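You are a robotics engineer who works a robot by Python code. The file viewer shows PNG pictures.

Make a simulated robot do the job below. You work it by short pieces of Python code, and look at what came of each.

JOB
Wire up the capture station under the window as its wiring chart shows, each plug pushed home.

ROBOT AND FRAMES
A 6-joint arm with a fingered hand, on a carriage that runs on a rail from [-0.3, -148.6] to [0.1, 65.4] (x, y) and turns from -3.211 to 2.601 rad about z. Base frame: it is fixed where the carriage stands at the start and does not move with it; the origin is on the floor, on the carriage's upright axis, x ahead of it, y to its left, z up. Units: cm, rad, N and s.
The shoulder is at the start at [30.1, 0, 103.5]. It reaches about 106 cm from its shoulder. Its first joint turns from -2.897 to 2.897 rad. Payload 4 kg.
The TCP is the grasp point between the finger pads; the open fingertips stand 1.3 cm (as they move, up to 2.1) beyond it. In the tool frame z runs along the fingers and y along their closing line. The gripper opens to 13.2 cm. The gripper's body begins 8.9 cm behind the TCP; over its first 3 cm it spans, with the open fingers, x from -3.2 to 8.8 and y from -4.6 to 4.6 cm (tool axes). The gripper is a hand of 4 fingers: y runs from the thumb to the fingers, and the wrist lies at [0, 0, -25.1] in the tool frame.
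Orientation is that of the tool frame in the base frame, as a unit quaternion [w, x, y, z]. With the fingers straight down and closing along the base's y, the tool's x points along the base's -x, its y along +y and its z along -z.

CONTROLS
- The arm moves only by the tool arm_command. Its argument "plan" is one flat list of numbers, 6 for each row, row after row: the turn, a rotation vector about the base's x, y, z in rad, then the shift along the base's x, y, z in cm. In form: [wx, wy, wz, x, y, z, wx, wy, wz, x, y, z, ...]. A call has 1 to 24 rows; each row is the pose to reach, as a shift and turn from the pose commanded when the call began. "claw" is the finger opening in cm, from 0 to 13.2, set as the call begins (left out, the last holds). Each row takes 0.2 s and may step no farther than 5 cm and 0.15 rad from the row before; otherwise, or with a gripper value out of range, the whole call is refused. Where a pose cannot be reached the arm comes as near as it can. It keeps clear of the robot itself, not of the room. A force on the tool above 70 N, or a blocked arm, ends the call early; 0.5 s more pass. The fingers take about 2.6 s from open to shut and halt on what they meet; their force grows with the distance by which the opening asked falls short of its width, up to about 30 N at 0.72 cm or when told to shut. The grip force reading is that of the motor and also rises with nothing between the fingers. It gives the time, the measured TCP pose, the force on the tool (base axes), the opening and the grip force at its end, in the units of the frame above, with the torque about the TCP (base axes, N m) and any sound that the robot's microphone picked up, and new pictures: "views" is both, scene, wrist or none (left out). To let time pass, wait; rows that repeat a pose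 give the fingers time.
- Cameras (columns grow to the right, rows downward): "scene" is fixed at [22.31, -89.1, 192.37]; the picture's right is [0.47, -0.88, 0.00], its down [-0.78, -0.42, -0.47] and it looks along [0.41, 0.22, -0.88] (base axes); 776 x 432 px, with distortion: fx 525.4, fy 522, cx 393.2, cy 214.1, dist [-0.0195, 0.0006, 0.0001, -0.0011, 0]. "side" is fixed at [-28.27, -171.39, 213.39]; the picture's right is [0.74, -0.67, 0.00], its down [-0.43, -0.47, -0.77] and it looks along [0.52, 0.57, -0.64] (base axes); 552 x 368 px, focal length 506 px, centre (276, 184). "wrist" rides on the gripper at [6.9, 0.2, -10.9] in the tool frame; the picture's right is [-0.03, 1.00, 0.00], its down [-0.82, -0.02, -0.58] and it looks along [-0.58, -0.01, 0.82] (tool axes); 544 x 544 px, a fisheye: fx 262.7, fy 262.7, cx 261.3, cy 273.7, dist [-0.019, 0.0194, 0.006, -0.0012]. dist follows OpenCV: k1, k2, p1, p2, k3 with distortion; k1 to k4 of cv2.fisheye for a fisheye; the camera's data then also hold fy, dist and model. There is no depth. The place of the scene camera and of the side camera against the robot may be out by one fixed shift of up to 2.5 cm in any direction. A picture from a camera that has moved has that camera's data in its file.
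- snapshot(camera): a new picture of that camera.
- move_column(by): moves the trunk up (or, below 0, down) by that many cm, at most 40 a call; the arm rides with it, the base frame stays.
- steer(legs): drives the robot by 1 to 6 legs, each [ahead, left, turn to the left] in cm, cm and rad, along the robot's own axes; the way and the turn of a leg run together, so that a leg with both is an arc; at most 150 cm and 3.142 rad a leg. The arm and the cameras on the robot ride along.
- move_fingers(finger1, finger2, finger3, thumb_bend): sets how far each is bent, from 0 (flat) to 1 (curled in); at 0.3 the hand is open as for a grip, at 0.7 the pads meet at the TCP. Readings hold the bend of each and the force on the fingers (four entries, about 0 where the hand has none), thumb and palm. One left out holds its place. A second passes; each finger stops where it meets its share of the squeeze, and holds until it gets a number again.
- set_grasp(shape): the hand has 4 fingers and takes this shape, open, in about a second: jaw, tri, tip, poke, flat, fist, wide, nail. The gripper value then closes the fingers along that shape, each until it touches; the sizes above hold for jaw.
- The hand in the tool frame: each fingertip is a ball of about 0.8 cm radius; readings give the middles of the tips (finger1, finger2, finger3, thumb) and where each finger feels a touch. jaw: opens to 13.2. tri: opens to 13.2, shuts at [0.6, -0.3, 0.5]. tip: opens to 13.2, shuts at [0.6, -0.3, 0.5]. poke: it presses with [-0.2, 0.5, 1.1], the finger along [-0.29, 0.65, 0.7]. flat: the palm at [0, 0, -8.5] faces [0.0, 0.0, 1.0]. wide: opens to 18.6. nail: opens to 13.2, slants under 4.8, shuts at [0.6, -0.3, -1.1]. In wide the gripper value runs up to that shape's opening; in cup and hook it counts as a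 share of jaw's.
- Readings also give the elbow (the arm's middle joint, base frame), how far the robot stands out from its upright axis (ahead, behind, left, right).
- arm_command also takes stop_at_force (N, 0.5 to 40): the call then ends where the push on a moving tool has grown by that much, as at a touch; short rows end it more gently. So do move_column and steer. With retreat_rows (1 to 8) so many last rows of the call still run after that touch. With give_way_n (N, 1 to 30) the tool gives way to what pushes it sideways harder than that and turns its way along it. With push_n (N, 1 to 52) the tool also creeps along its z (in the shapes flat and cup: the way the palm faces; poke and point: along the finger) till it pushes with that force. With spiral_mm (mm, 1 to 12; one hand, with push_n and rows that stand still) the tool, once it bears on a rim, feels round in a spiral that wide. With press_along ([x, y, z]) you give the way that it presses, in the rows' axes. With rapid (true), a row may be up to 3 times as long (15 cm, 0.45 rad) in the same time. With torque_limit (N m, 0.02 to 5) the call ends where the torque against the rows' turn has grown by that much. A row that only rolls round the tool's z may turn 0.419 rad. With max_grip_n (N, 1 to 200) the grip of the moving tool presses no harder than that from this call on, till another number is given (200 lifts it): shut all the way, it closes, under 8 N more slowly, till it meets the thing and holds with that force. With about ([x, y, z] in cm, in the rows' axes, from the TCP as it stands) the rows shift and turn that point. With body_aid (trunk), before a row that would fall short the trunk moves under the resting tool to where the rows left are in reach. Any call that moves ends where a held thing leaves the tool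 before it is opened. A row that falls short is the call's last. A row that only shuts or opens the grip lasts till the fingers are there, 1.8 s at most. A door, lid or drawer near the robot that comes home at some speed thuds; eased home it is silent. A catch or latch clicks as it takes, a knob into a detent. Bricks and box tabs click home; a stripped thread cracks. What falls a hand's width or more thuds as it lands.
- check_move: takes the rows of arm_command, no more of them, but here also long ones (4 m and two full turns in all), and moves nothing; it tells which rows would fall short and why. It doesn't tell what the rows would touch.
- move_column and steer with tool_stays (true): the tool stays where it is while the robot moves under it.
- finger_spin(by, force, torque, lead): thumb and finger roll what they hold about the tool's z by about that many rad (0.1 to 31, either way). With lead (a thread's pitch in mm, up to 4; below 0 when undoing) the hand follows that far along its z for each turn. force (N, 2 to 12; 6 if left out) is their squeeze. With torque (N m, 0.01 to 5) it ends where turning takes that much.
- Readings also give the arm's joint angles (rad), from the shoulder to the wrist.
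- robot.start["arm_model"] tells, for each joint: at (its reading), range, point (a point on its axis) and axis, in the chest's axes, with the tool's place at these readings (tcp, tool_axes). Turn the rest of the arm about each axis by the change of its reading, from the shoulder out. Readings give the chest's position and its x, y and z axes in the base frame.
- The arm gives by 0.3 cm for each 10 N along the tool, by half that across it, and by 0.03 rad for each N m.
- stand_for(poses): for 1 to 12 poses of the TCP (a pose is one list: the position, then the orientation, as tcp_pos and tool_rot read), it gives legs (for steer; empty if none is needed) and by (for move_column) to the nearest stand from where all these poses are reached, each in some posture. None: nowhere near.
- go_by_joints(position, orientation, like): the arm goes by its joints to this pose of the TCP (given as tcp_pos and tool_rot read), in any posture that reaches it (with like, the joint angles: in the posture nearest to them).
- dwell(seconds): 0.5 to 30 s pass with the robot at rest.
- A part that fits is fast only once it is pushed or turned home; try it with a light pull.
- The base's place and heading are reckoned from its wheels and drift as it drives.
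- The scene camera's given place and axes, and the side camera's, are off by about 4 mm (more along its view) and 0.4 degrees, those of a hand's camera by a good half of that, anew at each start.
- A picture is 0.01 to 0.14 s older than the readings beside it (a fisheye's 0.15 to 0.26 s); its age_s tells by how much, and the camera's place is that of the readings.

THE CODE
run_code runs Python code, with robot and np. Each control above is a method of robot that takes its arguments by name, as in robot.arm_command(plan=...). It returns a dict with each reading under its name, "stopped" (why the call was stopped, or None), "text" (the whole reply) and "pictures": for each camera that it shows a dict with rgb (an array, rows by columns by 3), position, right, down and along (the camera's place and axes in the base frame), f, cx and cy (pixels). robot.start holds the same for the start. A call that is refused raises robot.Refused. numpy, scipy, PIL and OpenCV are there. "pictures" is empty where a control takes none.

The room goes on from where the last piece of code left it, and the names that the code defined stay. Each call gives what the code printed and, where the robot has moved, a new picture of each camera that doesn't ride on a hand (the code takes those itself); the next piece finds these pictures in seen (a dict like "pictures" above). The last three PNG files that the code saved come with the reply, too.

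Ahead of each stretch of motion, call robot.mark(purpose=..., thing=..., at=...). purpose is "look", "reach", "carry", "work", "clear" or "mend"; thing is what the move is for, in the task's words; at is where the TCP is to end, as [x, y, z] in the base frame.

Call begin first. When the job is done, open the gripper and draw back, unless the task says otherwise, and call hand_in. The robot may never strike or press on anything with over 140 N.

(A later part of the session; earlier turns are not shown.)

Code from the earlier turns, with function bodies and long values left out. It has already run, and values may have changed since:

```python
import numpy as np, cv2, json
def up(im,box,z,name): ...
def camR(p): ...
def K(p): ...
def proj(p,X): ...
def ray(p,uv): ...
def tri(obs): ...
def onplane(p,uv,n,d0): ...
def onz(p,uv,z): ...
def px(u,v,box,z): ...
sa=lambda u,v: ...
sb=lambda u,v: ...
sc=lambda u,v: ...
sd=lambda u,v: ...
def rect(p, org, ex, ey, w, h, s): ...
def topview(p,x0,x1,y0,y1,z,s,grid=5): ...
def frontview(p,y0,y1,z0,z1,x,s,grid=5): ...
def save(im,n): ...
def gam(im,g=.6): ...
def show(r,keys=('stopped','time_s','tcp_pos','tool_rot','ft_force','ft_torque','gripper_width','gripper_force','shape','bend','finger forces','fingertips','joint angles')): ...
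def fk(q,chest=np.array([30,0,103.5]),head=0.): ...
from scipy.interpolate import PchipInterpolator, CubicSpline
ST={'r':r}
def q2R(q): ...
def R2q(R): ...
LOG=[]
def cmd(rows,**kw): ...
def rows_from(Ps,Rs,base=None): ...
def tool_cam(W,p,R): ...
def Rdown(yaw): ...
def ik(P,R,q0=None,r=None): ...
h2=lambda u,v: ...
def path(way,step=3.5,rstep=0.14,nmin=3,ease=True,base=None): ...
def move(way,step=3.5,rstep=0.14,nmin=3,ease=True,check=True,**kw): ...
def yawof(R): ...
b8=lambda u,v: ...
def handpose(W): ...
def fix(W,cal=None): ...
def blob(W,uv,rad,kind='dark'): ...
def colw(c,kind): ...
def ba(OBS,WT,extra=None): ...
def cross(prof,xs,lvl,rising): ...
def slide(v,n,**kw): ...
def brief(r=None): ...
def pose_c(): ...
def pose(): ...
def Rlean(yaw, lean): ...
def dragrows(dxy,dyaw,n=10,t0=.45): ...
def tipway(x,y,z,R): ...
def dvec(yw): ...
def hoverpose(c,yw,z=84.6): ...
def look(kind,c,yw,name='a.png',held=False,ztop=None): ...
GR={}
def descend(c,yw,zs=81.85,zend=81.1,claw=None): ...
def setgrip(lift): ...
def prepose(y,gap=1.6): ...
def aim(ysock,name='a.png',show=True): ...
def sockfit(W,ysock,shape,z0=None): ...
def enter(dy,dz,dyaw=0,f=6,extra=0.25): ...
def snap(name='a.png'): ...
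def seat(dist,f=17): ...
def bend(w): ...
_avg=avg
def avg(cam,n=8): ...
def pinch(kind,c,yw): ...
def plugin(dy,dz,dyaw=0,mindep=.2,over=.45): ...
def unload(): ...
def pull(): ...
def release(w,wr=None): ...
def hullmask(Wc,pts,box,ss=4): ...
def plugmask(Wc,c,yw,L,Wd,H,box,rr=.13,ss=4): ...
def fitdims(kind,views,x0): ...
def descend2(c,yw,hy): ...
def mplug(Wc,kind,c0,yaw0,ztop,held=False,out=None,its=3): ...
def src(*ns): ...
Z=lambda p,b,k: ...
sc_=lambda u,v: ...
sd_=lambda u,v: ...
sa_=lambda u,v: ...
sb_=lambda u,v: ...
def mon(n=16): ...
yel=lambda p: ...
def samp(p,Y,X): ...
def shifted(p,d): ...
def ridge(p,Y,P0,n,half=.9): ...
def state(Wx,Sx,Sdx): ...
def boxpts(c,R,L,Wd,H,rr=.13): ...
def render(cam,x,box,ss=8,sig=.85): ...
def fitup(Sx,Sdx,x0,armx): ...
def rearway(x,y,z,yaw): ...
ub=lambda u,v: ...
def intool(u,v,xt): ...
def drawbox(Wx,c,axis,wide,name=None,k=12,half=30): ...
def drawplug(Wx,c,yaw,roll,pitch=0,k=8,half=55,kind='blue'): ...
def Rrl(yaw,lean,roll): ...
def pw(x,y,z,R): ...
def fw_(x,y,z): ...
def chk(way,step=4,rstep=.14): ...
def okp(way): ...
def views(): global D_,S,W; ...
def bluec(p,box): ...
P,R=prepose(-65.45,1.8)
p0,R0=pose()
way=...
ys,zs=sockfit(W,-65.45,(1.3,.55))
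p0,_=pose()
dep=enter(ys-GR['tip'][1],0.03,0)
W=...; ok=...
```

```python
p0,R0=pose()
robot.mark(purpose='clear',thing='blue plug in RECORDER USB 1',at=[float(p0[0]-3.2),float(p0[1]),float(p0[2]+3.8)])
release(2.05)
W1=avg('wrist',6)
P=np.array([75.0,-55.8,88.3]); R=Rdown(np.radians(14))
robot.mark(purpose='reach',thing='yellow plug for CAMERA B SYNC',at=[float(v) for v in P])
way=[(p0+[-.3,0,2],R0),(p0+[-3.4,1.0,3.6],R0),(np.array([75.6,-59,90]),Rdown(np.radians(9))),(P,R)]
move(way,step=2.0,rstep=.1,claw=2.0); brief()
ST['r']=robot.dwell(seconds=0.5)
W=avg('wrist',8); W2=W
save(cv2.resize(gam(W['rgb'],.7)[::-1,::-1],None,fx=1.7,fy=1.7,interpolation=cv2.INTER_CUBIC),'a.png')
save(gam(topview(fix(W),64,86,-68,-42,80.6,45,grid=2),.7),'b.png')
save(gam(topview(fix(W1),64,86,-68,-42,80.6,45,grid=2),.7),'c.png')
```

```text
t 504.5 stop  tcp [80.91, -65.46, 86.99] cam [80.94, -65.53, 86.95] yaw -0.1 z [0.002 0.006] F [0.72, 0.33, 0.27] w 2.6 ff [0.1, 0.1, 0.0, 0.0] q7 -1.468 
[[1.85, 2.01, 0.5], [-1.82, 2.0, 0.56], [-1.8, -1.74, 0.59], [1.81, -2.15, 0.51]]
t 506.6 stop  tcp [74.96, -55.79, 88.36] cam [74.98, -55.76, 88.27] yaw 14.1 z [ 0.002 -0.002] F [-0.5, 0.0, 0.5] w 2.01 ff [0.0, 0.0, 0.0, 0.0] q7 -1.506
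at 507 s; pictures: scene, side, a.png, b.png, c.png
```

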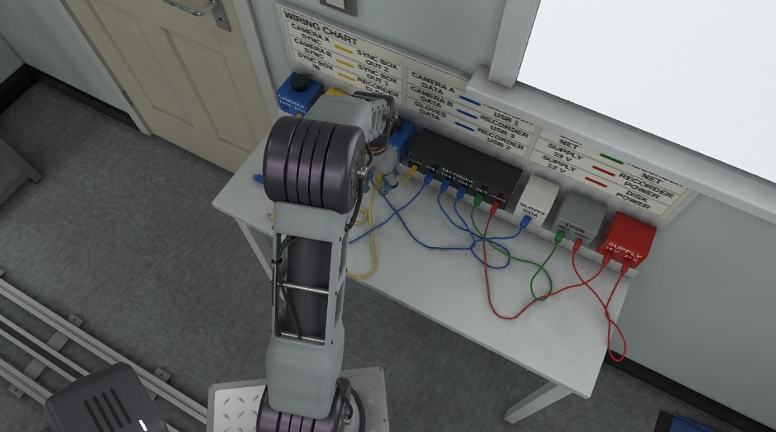

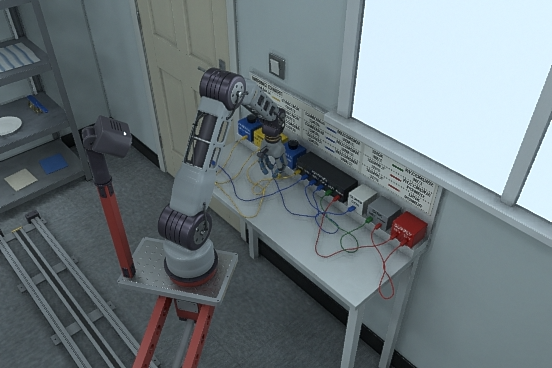

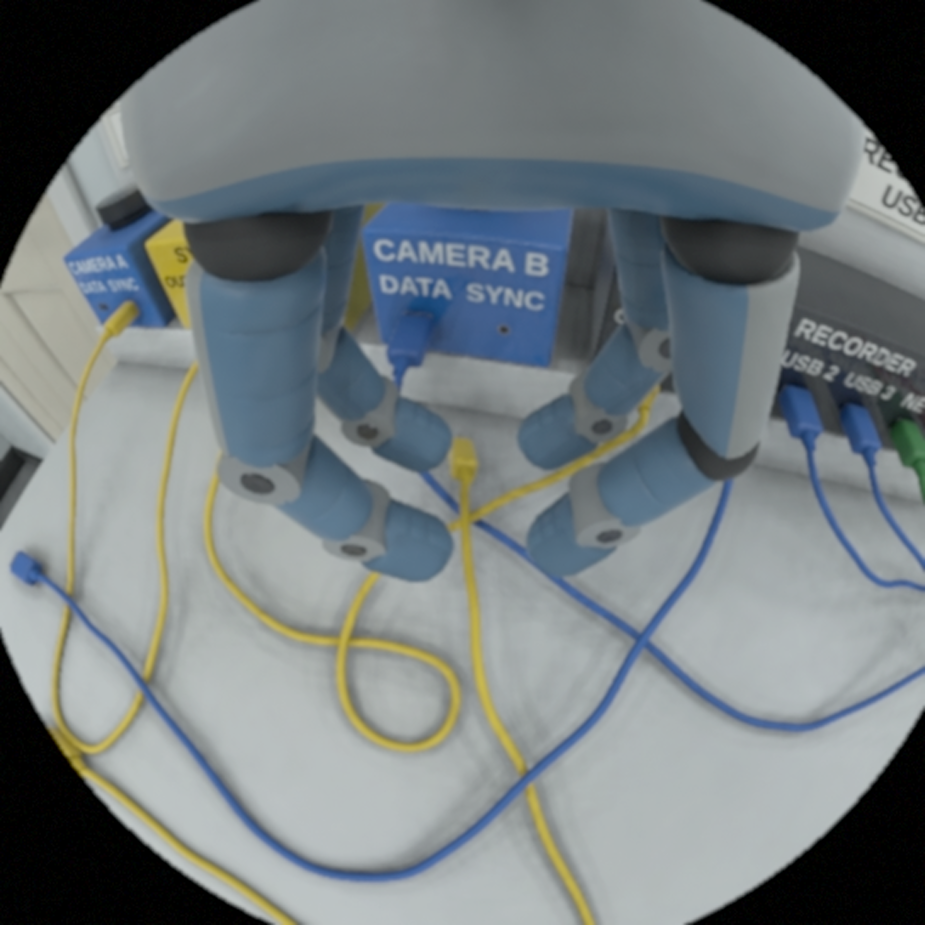

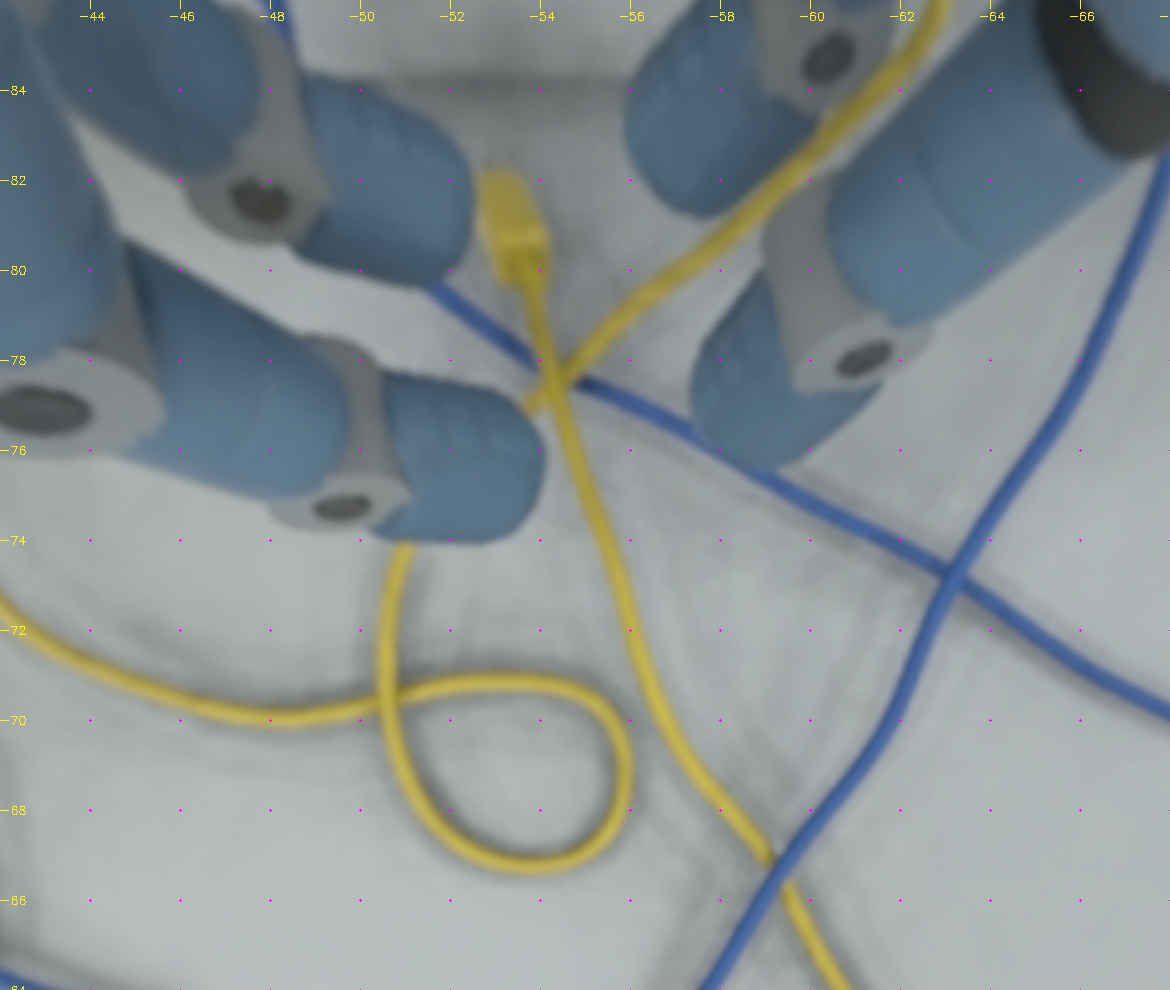

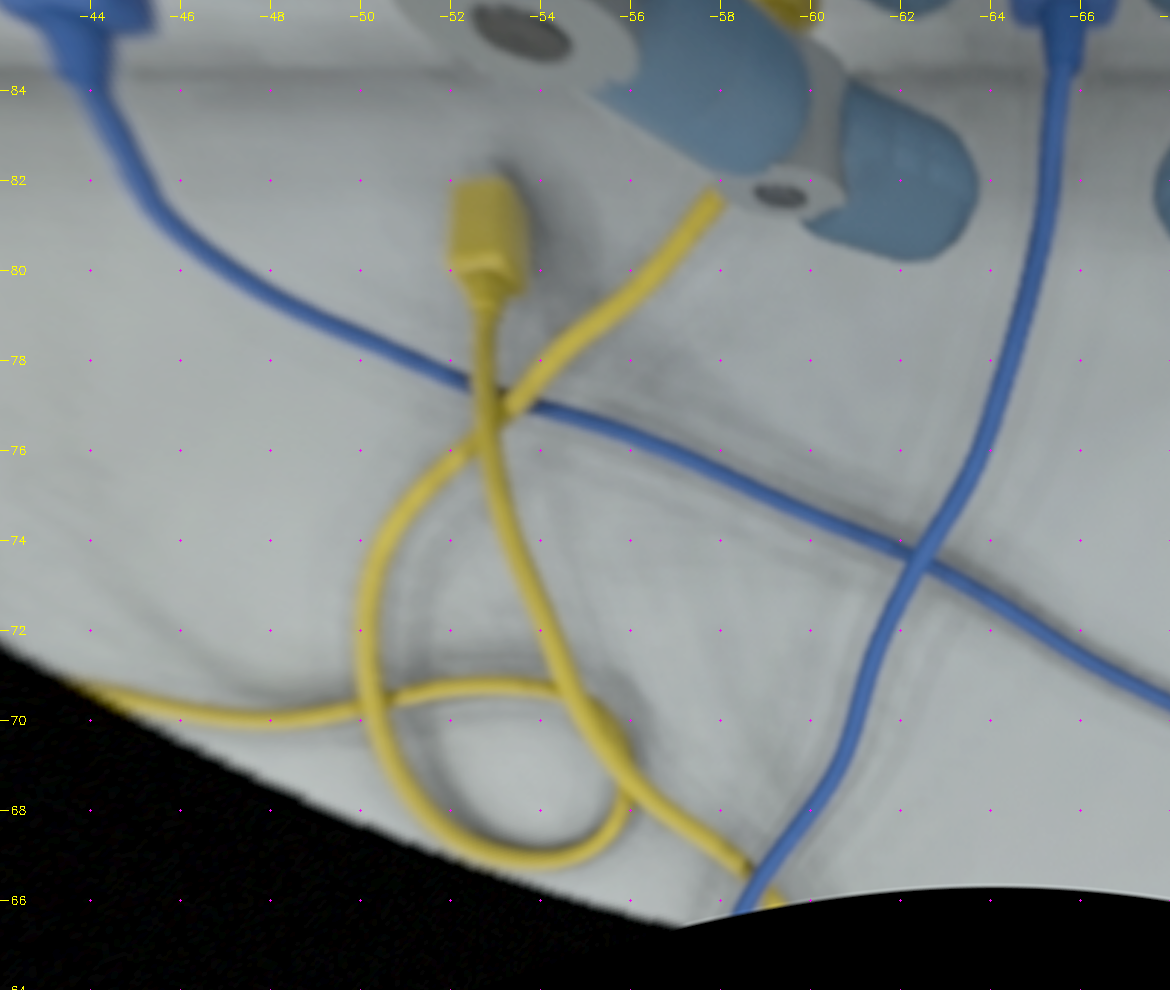

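```python
def tv(u,v): return np.array([86-v/45.,-42-u/45.,80.6])
def dense(pts):
    pts=np.array([tv(*p) for p in pts]); t=np.r_[0,np.cumsum(np.linalg.norm(np.diff(pts,axis=0),axis=1))]
    return PchipInterpolator(t,pts)(np.arange(0,t[-1],.03))
def tri2(a,b):
    o1=fix(W2)['position']; o2=fix(W1)['position']; B=dense(b); out=[]
    for p in a:
        d1=tv(*p)-o1; d2=B-o2; n=np.cross(d1,d2); e=np.abs(n@(o2-o1))/np.linalg.norm(n,axis=1); i=e.argmin()
        t=np.linalg.lstsq(np.c_[d1,-d2[i]],o2-o1,rcond=None)[0]; out.append(np.r_[o1+t[0]*d1,e[i]])
    return np.array(out)
A=tri2([(528,275),(540,330),(555,385),(575,455),(600,525),(620,585),(635,650),(660,715),(700,775),(770,860)],[(487,290),(485,340),(485,400),(490,460),(505,530),(535,600),(570,680),(625,775),(690,830),(750,872)])
print('strand A\n',A.round(2))
print('clock\n',tri2([(740,228),(690,265),(640,305),(590,358),(535,405),(404,555),(390,620),(388,700)],[(715,200),(650,280),(560,355),(510,410),(440,475),(390,535),(370,610),(372,700),(390,770)]).round(2))
print('camb\n',tri2([(440,292),(480,322),(525,355),(590,385),(680,425),(800,495),(900,550)],[(100,100),(160,210),(260,290),(370,340),(470,383),(560,412),(700,460),(820,515),(900,550)]).round(2))
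print('plug corners',tri2([(502,172),(522,238)],[(450,178),(480,178),(505,178)]).round(2),tri2([(522,238)],[(450,265),(475,265),(502,265)]).round(2))
print(fix(W1)['position'],fix(W2)['position'])
def drawp(Wx,c,yaw,pitch,roll,kind='yellow',k=9,half=40): return drawplug(Wx,c,np.radians(yaw),np.radians(roll),np.radians(pitch),k=k,half=half,kind=kind)
from scipy.optimize import minimize
def yel(Wx):
    f=Wx['rgb'].astype(float); return np.clip((f[...,0]-f[...,2])/np.maximum(f[...,0],30),0,.7)
save(np.hstack([drawp(w,[80.2,-53.6,81.6],10,-25,0) for w in (W1,W2)]),'a.png')
```

```text
strand A
 [[ 78.8  -54.04  82.32   0.  ]
 [ 77.42 -54.37  82.81   0.01]
 [ 76.1  -54.73  83.3    0.  ]
 [ 74.65 -55.15  83.57   0.  ]
 [ 73.34 -55.62  83.57   0.01]
 [ 72.26 -55.98  83.41   0.01]
 [ 71.11 -56.24  83.02   0.  ]
 [ 69.88 -56.72  82.76   0.01]
 [ 68.71 -57.51  82.42   0.  ]
 [ 66.95 -59.02  81.48   0.07]]
clock
 [[ 78.35 -58.18  84.36   0.  ]
 [ 78.11 -57.3   83.72   0.  ]
 [ 77.41 -56.37  83.64   0.  ]
 [ 76.5  -55.42  83.49   0.  ]
 [ 75.85 -54.31  83.02   0.  ]
 [ 73.31 -51.37  81.79   0.01]
 [ 72.04 -50.96  81.44   0.01]
 [ 70.36 -50.85  81.27   0.01]]
camb
 [[ 77.74 -52.6   83.5    0.  ]
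 [ 77.39 -53.27  83.12   0.01]
 [ 77.03 -54.04  82.62   0.01]
 [ 76.62 -55.29  82.24   0.  ]
 [ 76.01 -57.11  81.81   0.  ]
 [ 74.83 -59.71  81.05   0.01]
 [ 73.77 -61.99  80.63   0.02]]
plug corners [[ 81.83 -53.25  81.06   0.  ]
 [ 81.25 -53.45  79.8    1.14]] [[ 79.43 -53.96  82.5    0.  ]]
[ 73.91410608 -65.17405734  97.91627681] [ 68.09236648 -57.10617002  99.28293534]
at 507 s; pictures: a.png
```

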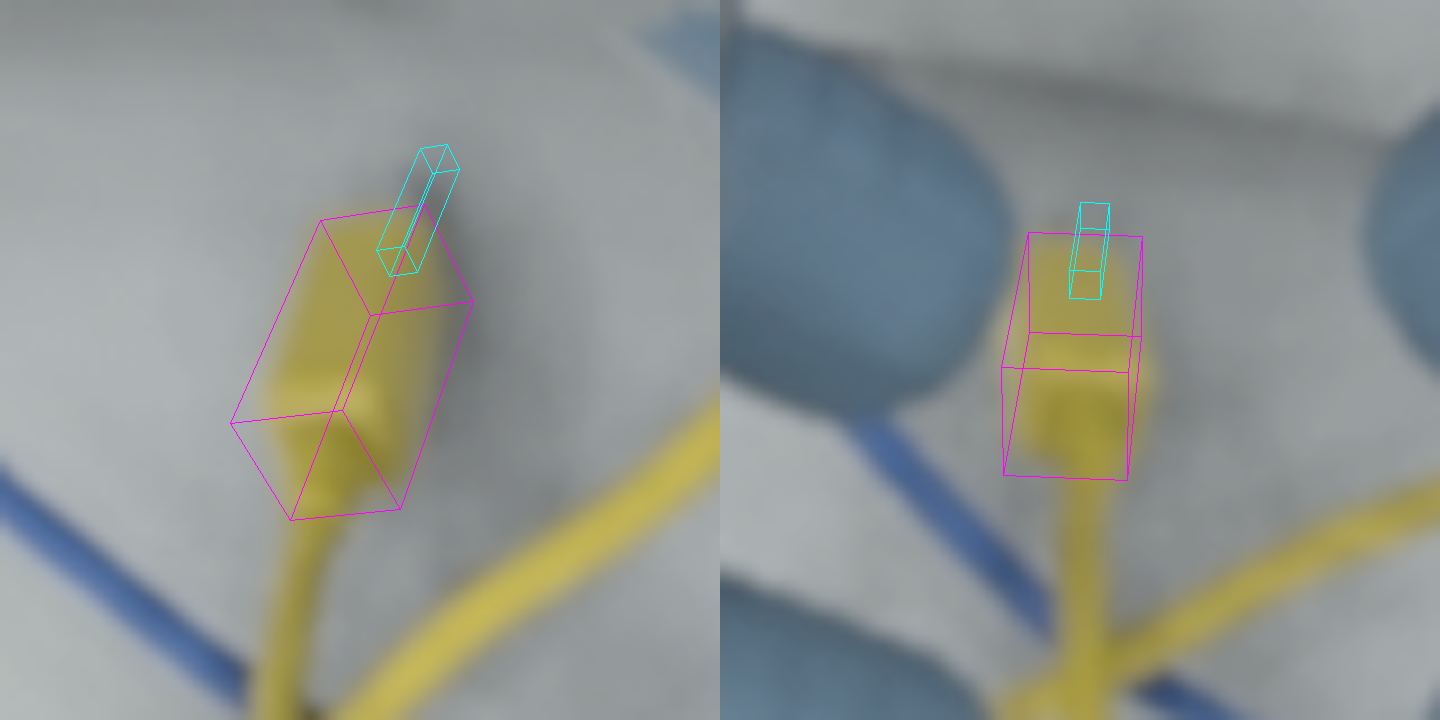

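```python
yA=np.radians(18); cp=np.array([73.9,-55.42,83.57]); R=Rdown(yA); P=cp-1.82*dvec(yA); P[2]=83.72
robot.mark(purpose='mend',thing='draw the set-down yellow plug out from under the cords, by its cord',at=[float(v) for v in P])
move([(P+[.5,0,2.2],R),(P,R)],step=.9,rstep=.06); brief()
ST['r']=robot.dwell(seconds=0.5)
W3=avg('wrist',6)
im=cv2.resize(gam(W3['rgb'],.7),None,fx=2,fy=2,interpolation=cv2.INTER_CUBIC)
for uv in proj(fix(W3),A[:,:3]): cv2.circle(im,tuple(((uv+.5)*2).astype(int)),3,(255,0,255),-1)
save(im[::-1,::-1].copy(),'a.png')
```

```text
t 508.8 stop  tcp [72.16, -55.93, 83.62] cam [72.23, -56.1, 83.76] yaw 17.9 z [ 0.002 -0.002] F [0.9, -0.5, -1.1] w 2.01 ff [0.0, 0.0, 0.0, 0.0] q7 -1.56
at 509 s; pictures: scene, side, a.png
```

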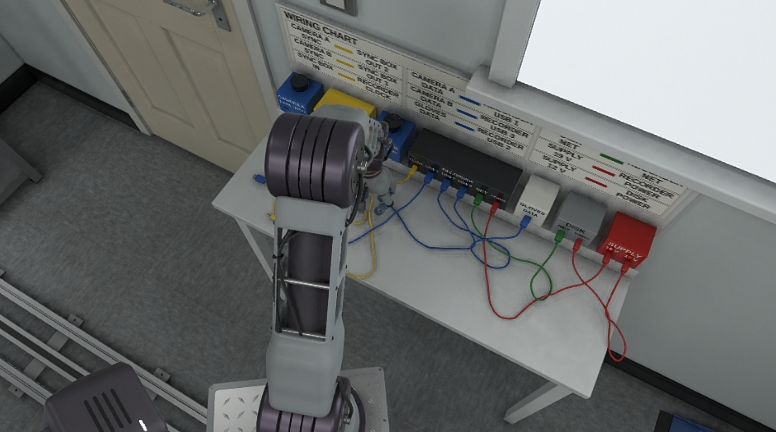

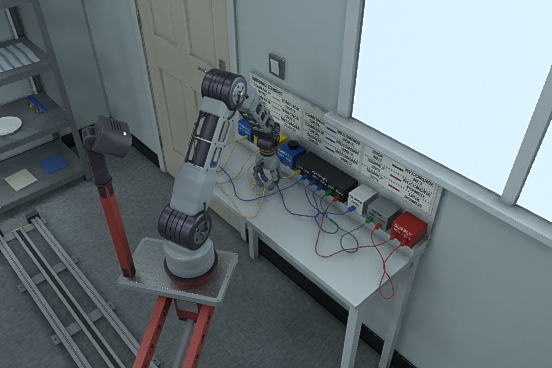

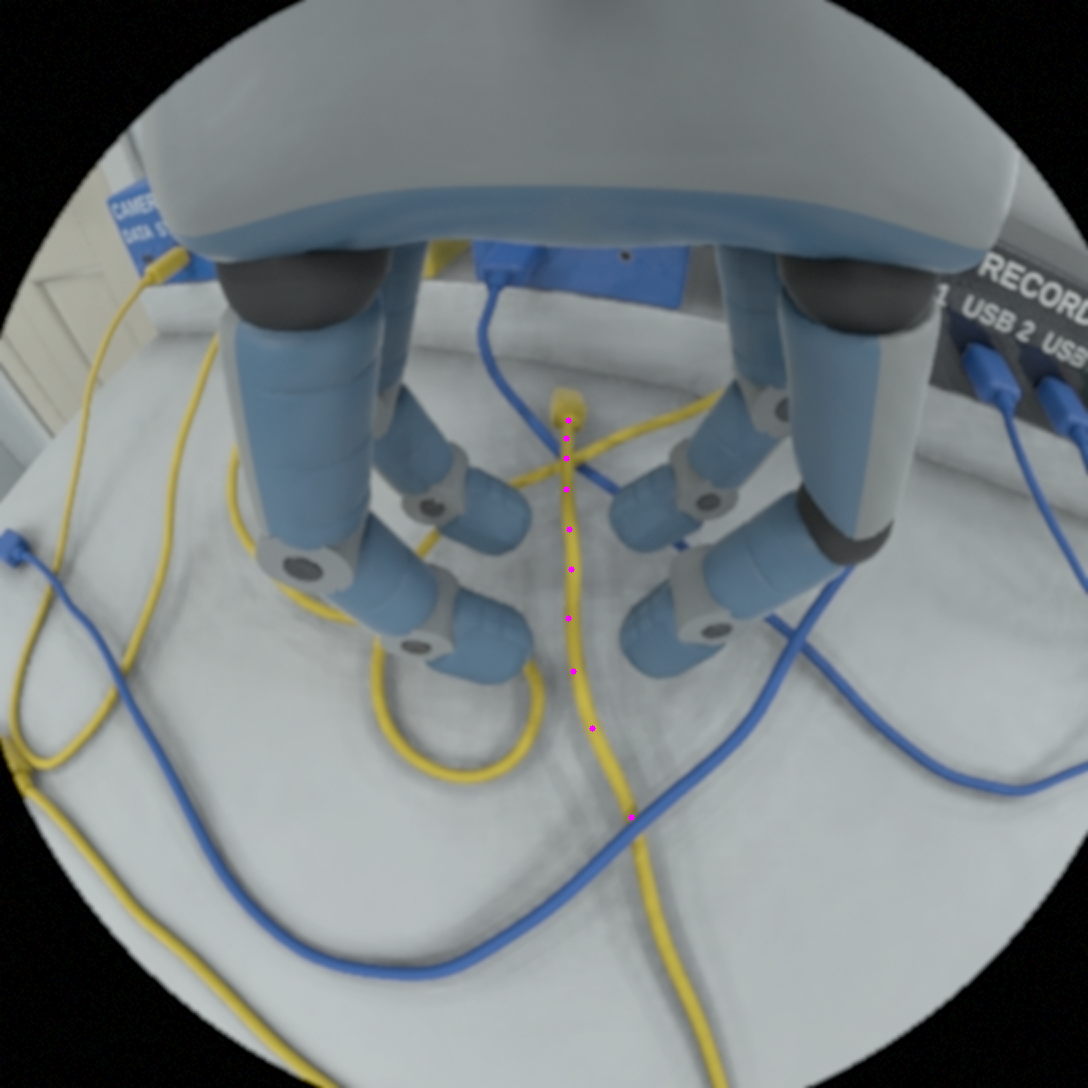

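```python
r=robot.move_fingers(finger2=0.74,finger3=0.74); ST['r']=r; brief(); print(r['fingertips'],r.get('touch'),r['bend'])
W=avg('wrist',6)
save(cv2.resize(gam(W['rgb'],.7)[200:380,170:350][::-1,::-1],None,fx=5,fy=5,interpolation=cv2.INTER_CUBIC),'a.png')
```

```text
t 510.1 stop  tcp [72.16, -55.92, 83.62] cam [72.23, -56.1, 83.77] yaw 17.9 z [ 0.002 -0.002] F [-0.3, 0.04, 0.02] w 2.09 ff [0.0, 0.1, 0.0, 0.0] q7 -1.56 
[[1.73, 1.85, 0.48], [-1.79, 0.87, 0.44], [-1.78, -0.85, 0.36], [1.81, -1.81, 0.52]] None [0.64, 0.7, 0.7, 0.64]
at 510 s; pictures: scene, side, a.png
```

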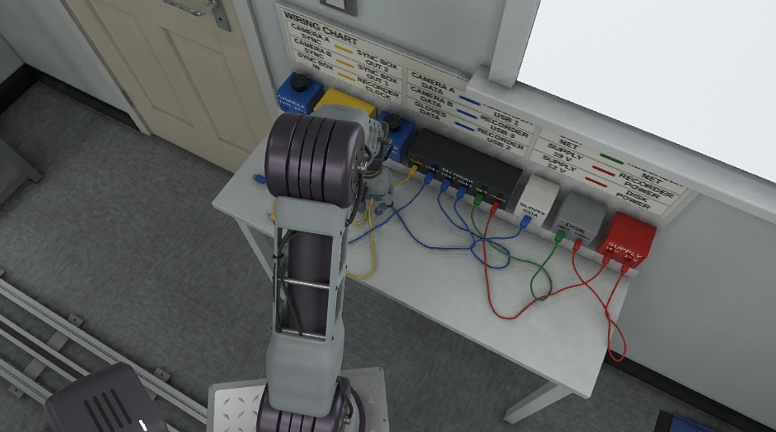

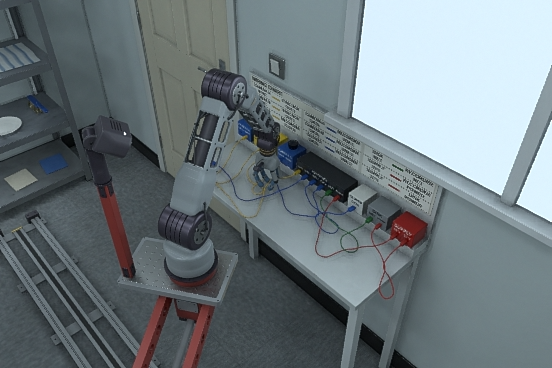

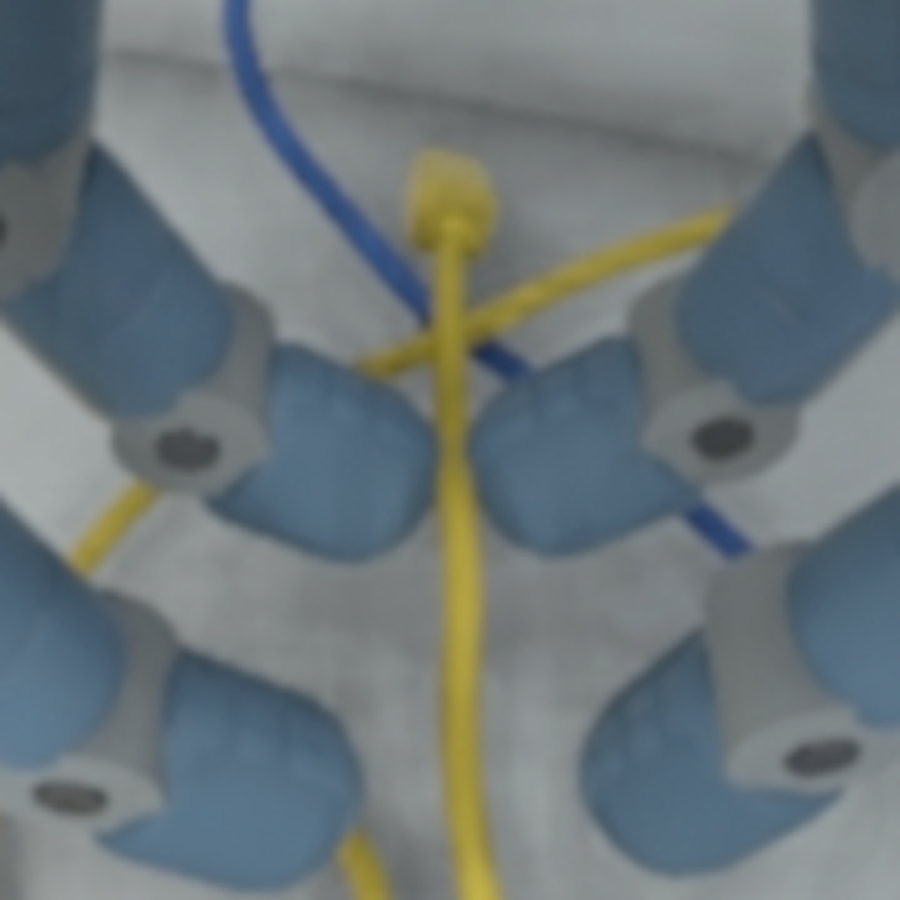

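```python
r=robot.move_fingers(finger2=0.85,finger3=0.85); ST['r']=r; brief(); print(r['fingertips'],r.get('touch'),r['bend'])
W=avg('wrist',6)
save(cv2.resize(gam(W['rgb'],.7)[200:380,170:350][::-1,::-1],None,fx=5,fy=5,interpolation=cv2.INTER_CUBIC),'a.png')
```

```text
t 511.0 stop  tcp [72.16, -55.92, 83.62] cam [72.24, -56.09, 83.77] yaw 17.9 z [ 0.002 -0.002] F [-0.2, -0.26, -0.07] w 2.09 ff [0.0, 0.1, 0.1, 0.1] q7 -1.56 
[[1.73, 1.85, 0.48], [-1.77, 0.8, 0.34], [-1.79, -0.79, 0.27], [1.81, -1.81, 0.52]] None [0.64, 0.71, 0.71, 0.64]
at 511 s; pictures: scene, side, a.png
```

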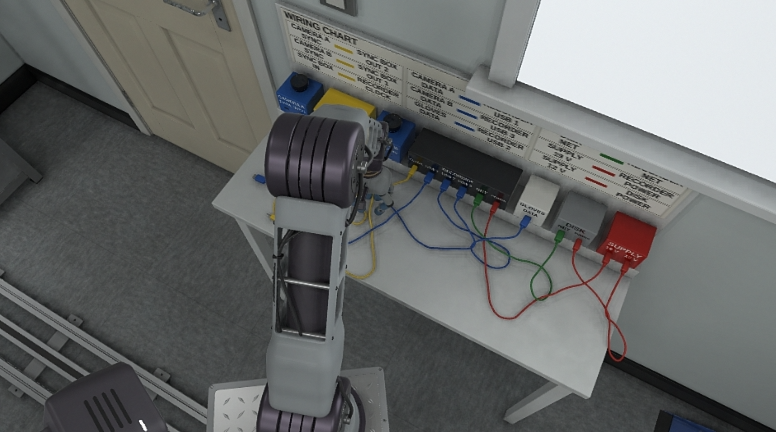

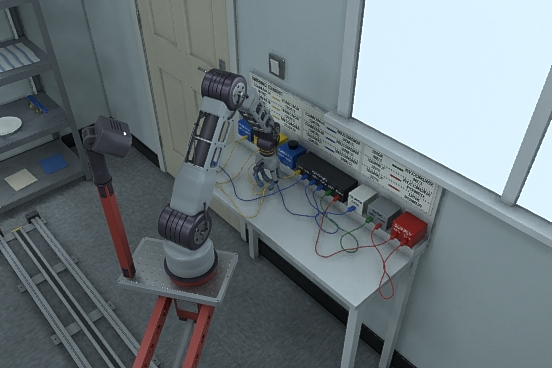

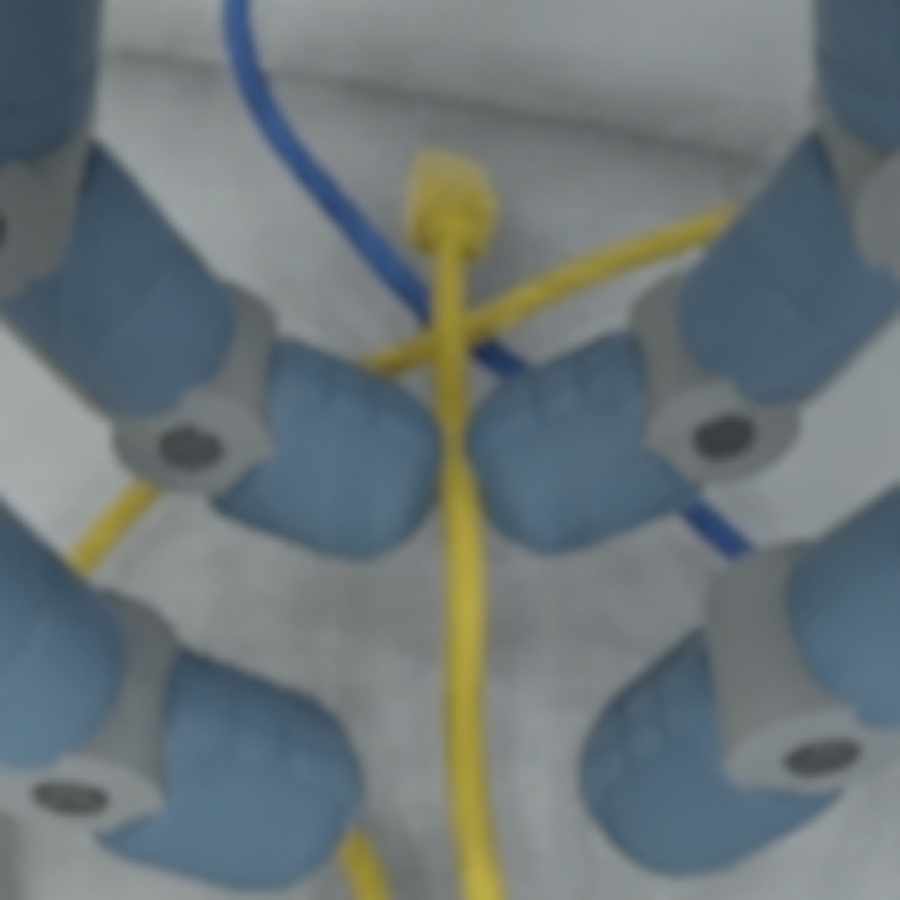

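```python
r=cmd([[0,0,0,0,0,0],[0,0,0,0,0,-.2],[0,0,0,0,0,-.5],[0,0,0,0,0,-.7]],claw=1.5); brief()
r=robot.move_fingers(finger2=0.85,finger3=0.85); ST['r']=r; brief(); print(r['fingertips'],r.get('touch'),r['bend'])
W=avg('wrist',6)
save(cv2.resize(gam(W['rgb'],.7)[200:380,170:350][::-1,::-1],None,fx=5,fy=5,interpolation=cv2.INTER_CUBIC),'a.png')
```

```text
t 512.2 stop  tcp [72.15, -56.0, 82.99] cam [72.06, -56.02, 82.99] yaw 17.9 z [ 0.    -0.002] F [-1.3, -0.8, 0.2] w 1.5 ff [0.1, 0.0, 0.0, 0.1] q7 -1.56 
t 513.2 stop  tcp [72.16, -56.0, 83.02] cam [72.07, -56.02, 83.02] yaw 17.9 z [ 0.002 -0.002] F [-0.03, -0.04, 0.23] w 1.59 ff [0.0, 0.0, 0.0, 0.1] q7 -1.56 
[[1.79, 1.61, 0.49], [-1.77, 0.35, -0.08], [-1.77, -0.41, -0.06], [1.81, -1.59, 0.43]] None [0.65, 0.74, 0.73, 0.66]
at 513 s; pictures: scene, side, a.png
```

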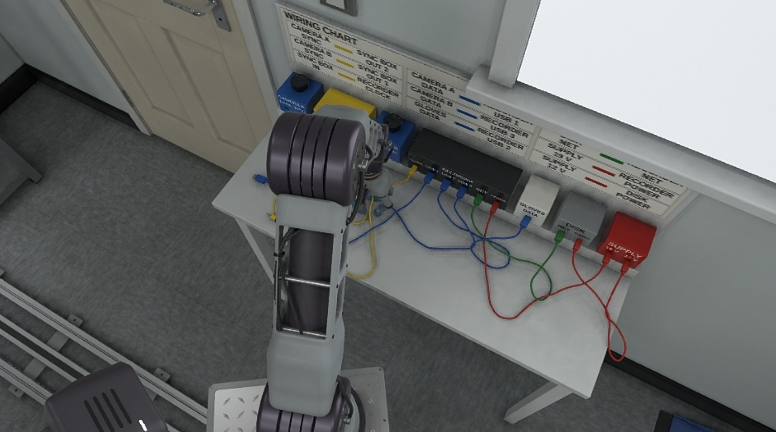

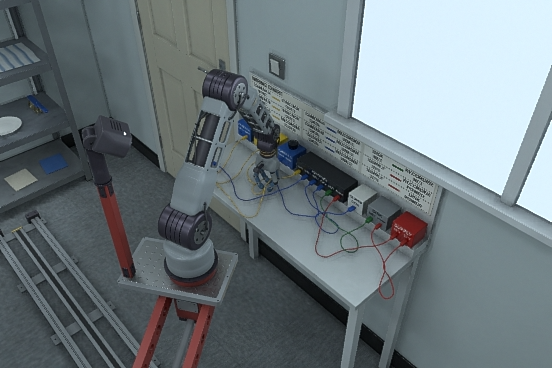

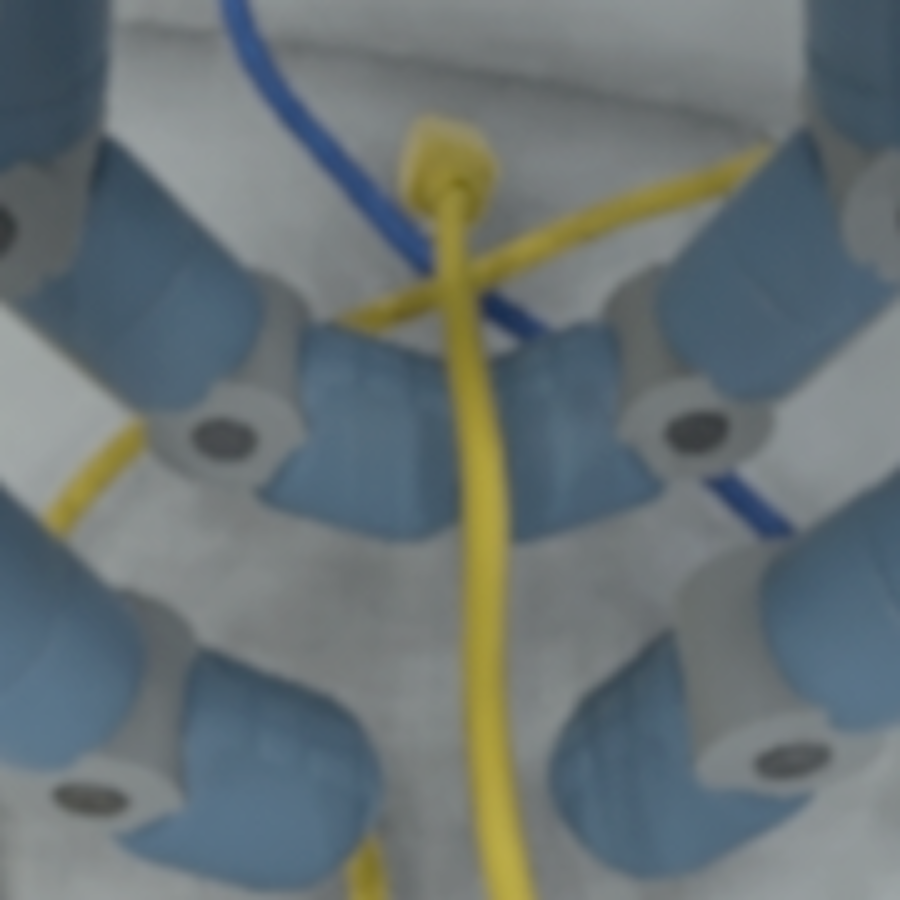

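```python
def cw_(x,y,z,yaw): 
    R=Rdown(np.radians(yaw)); return (np.array([x,y,z-.85])-1.8*dvec(np.radians(yaw)),R)
way=[cw_(73.4,-55.5,85.8,19),cw_(71.5,-55.4,88.3,27),cw_(68.8,-54.6,89.3,48)]
move(way,step=.9,rstep=.06); brief()
ST['r']=robot.dwell(seconds=0.5)
W=avg('wrist',6); D_=_avg('side',6)
save(cv2.resize(gam(W['rgb'],.7)[::-1,::-1],None,fx=1.9,fy=1.9,interpolation=cv2.INTER_CUBIC),'a.png')
save(Z(D_,(190,120,320,240),8),'b.png')
```

```text
t 516.0 stop  tcp [67.61, -55.93, 88.43] cam [67.62, -55.97, 88.51] yaw 48.2 z [-0.002 -0.001] F [0.1, 0.1, -1.3] w 1.6 ff [0.0, 0.1, 0.1, 0.0] q7 -2.063
at 517 s; pictures: scene, side, a.png, b.png
```

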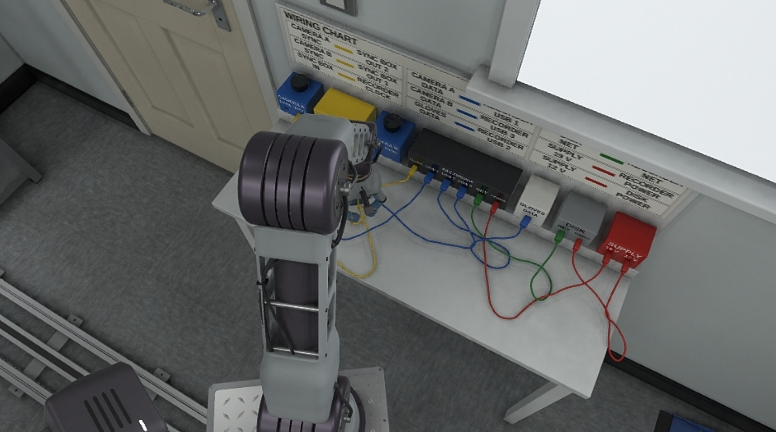

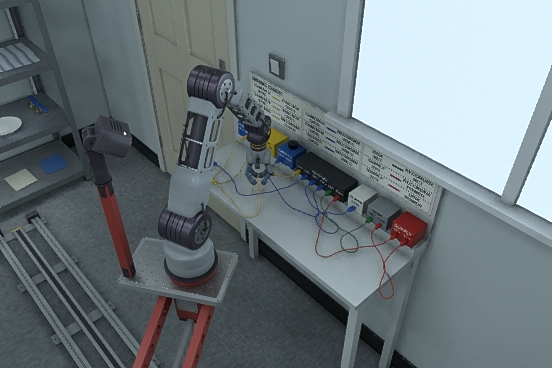

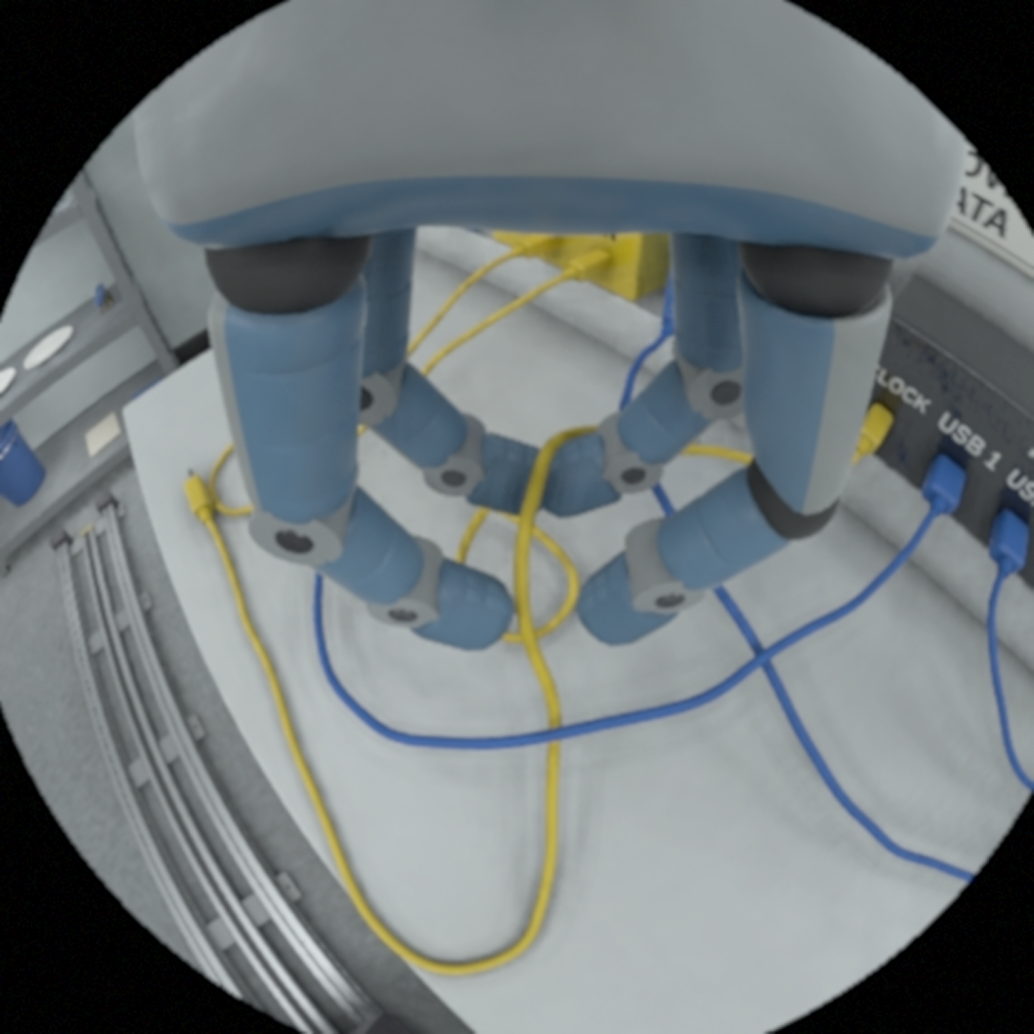

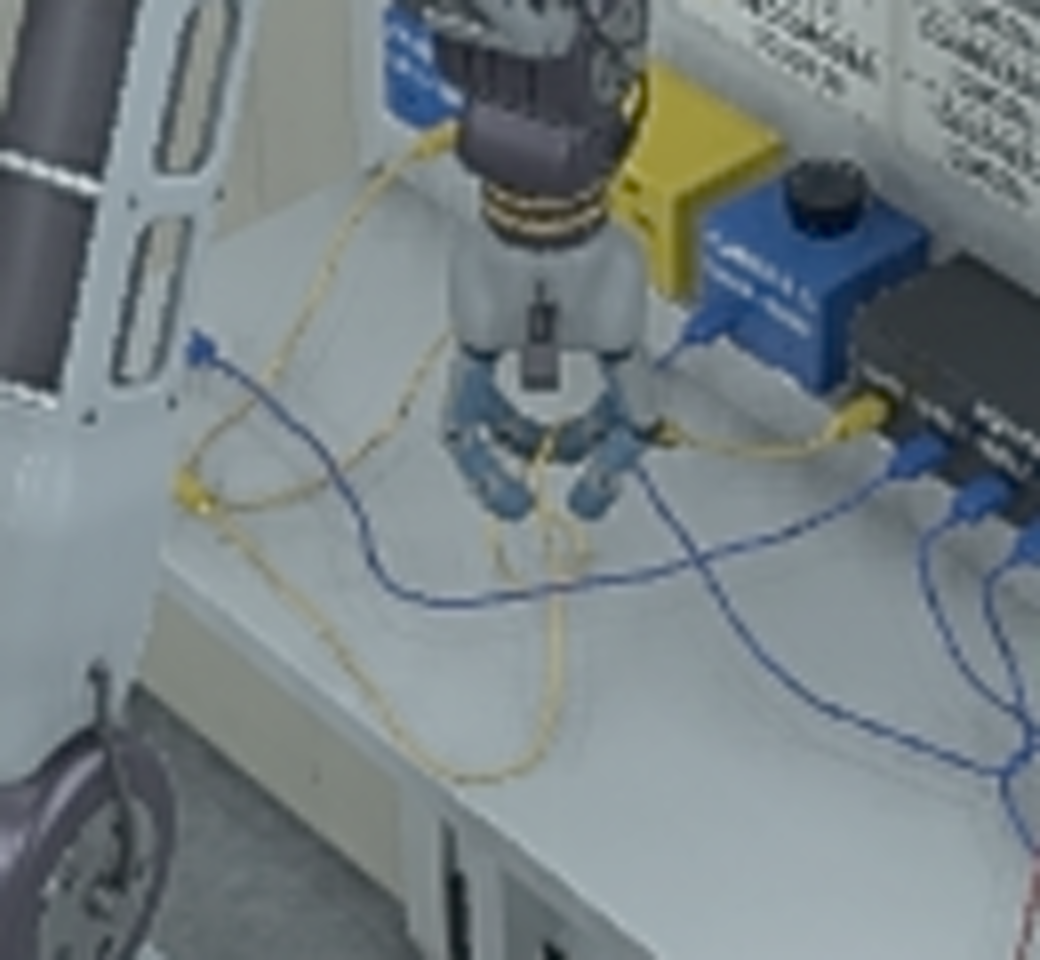

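```python
way=[cw_(67.3,-53.2,91.3,60),cw_(66,-51,91.5,75),cw_(65.3,-49.6,90.3,85)]
move(way,step=.9,rstep=.07); brief()
ST['r']=robot.dwell(seconds=0.6)
W=avg('wrist',6); D_=_avg('side',6); S=_avg('scene',6)
save(cv2.resize(gam(W['rgb'],.7)[::-1,::-1],None,fx=1.9,fy=1.9,interpolation=cv2.INTER_CUBIC),'a.png')
save(Z(D_,(190,120,320,240),8),'b.png'); save(Z(S,(250,110,450,290),5),'c.png')
```

```text
t 518.9 stop  tcp [65.17, -51.38, 89.3] cam [65.17, -51.35, 89.5] yaw 84.9 z [ 0.004 -0.002] F [-0.6, 0.1, 0.6] w 1.6 ff [0.1, 0.1, 0.0, 0.0] q7 -2.585
at 520 s; pictures: scene, side, a.png, b.png, c.png
```

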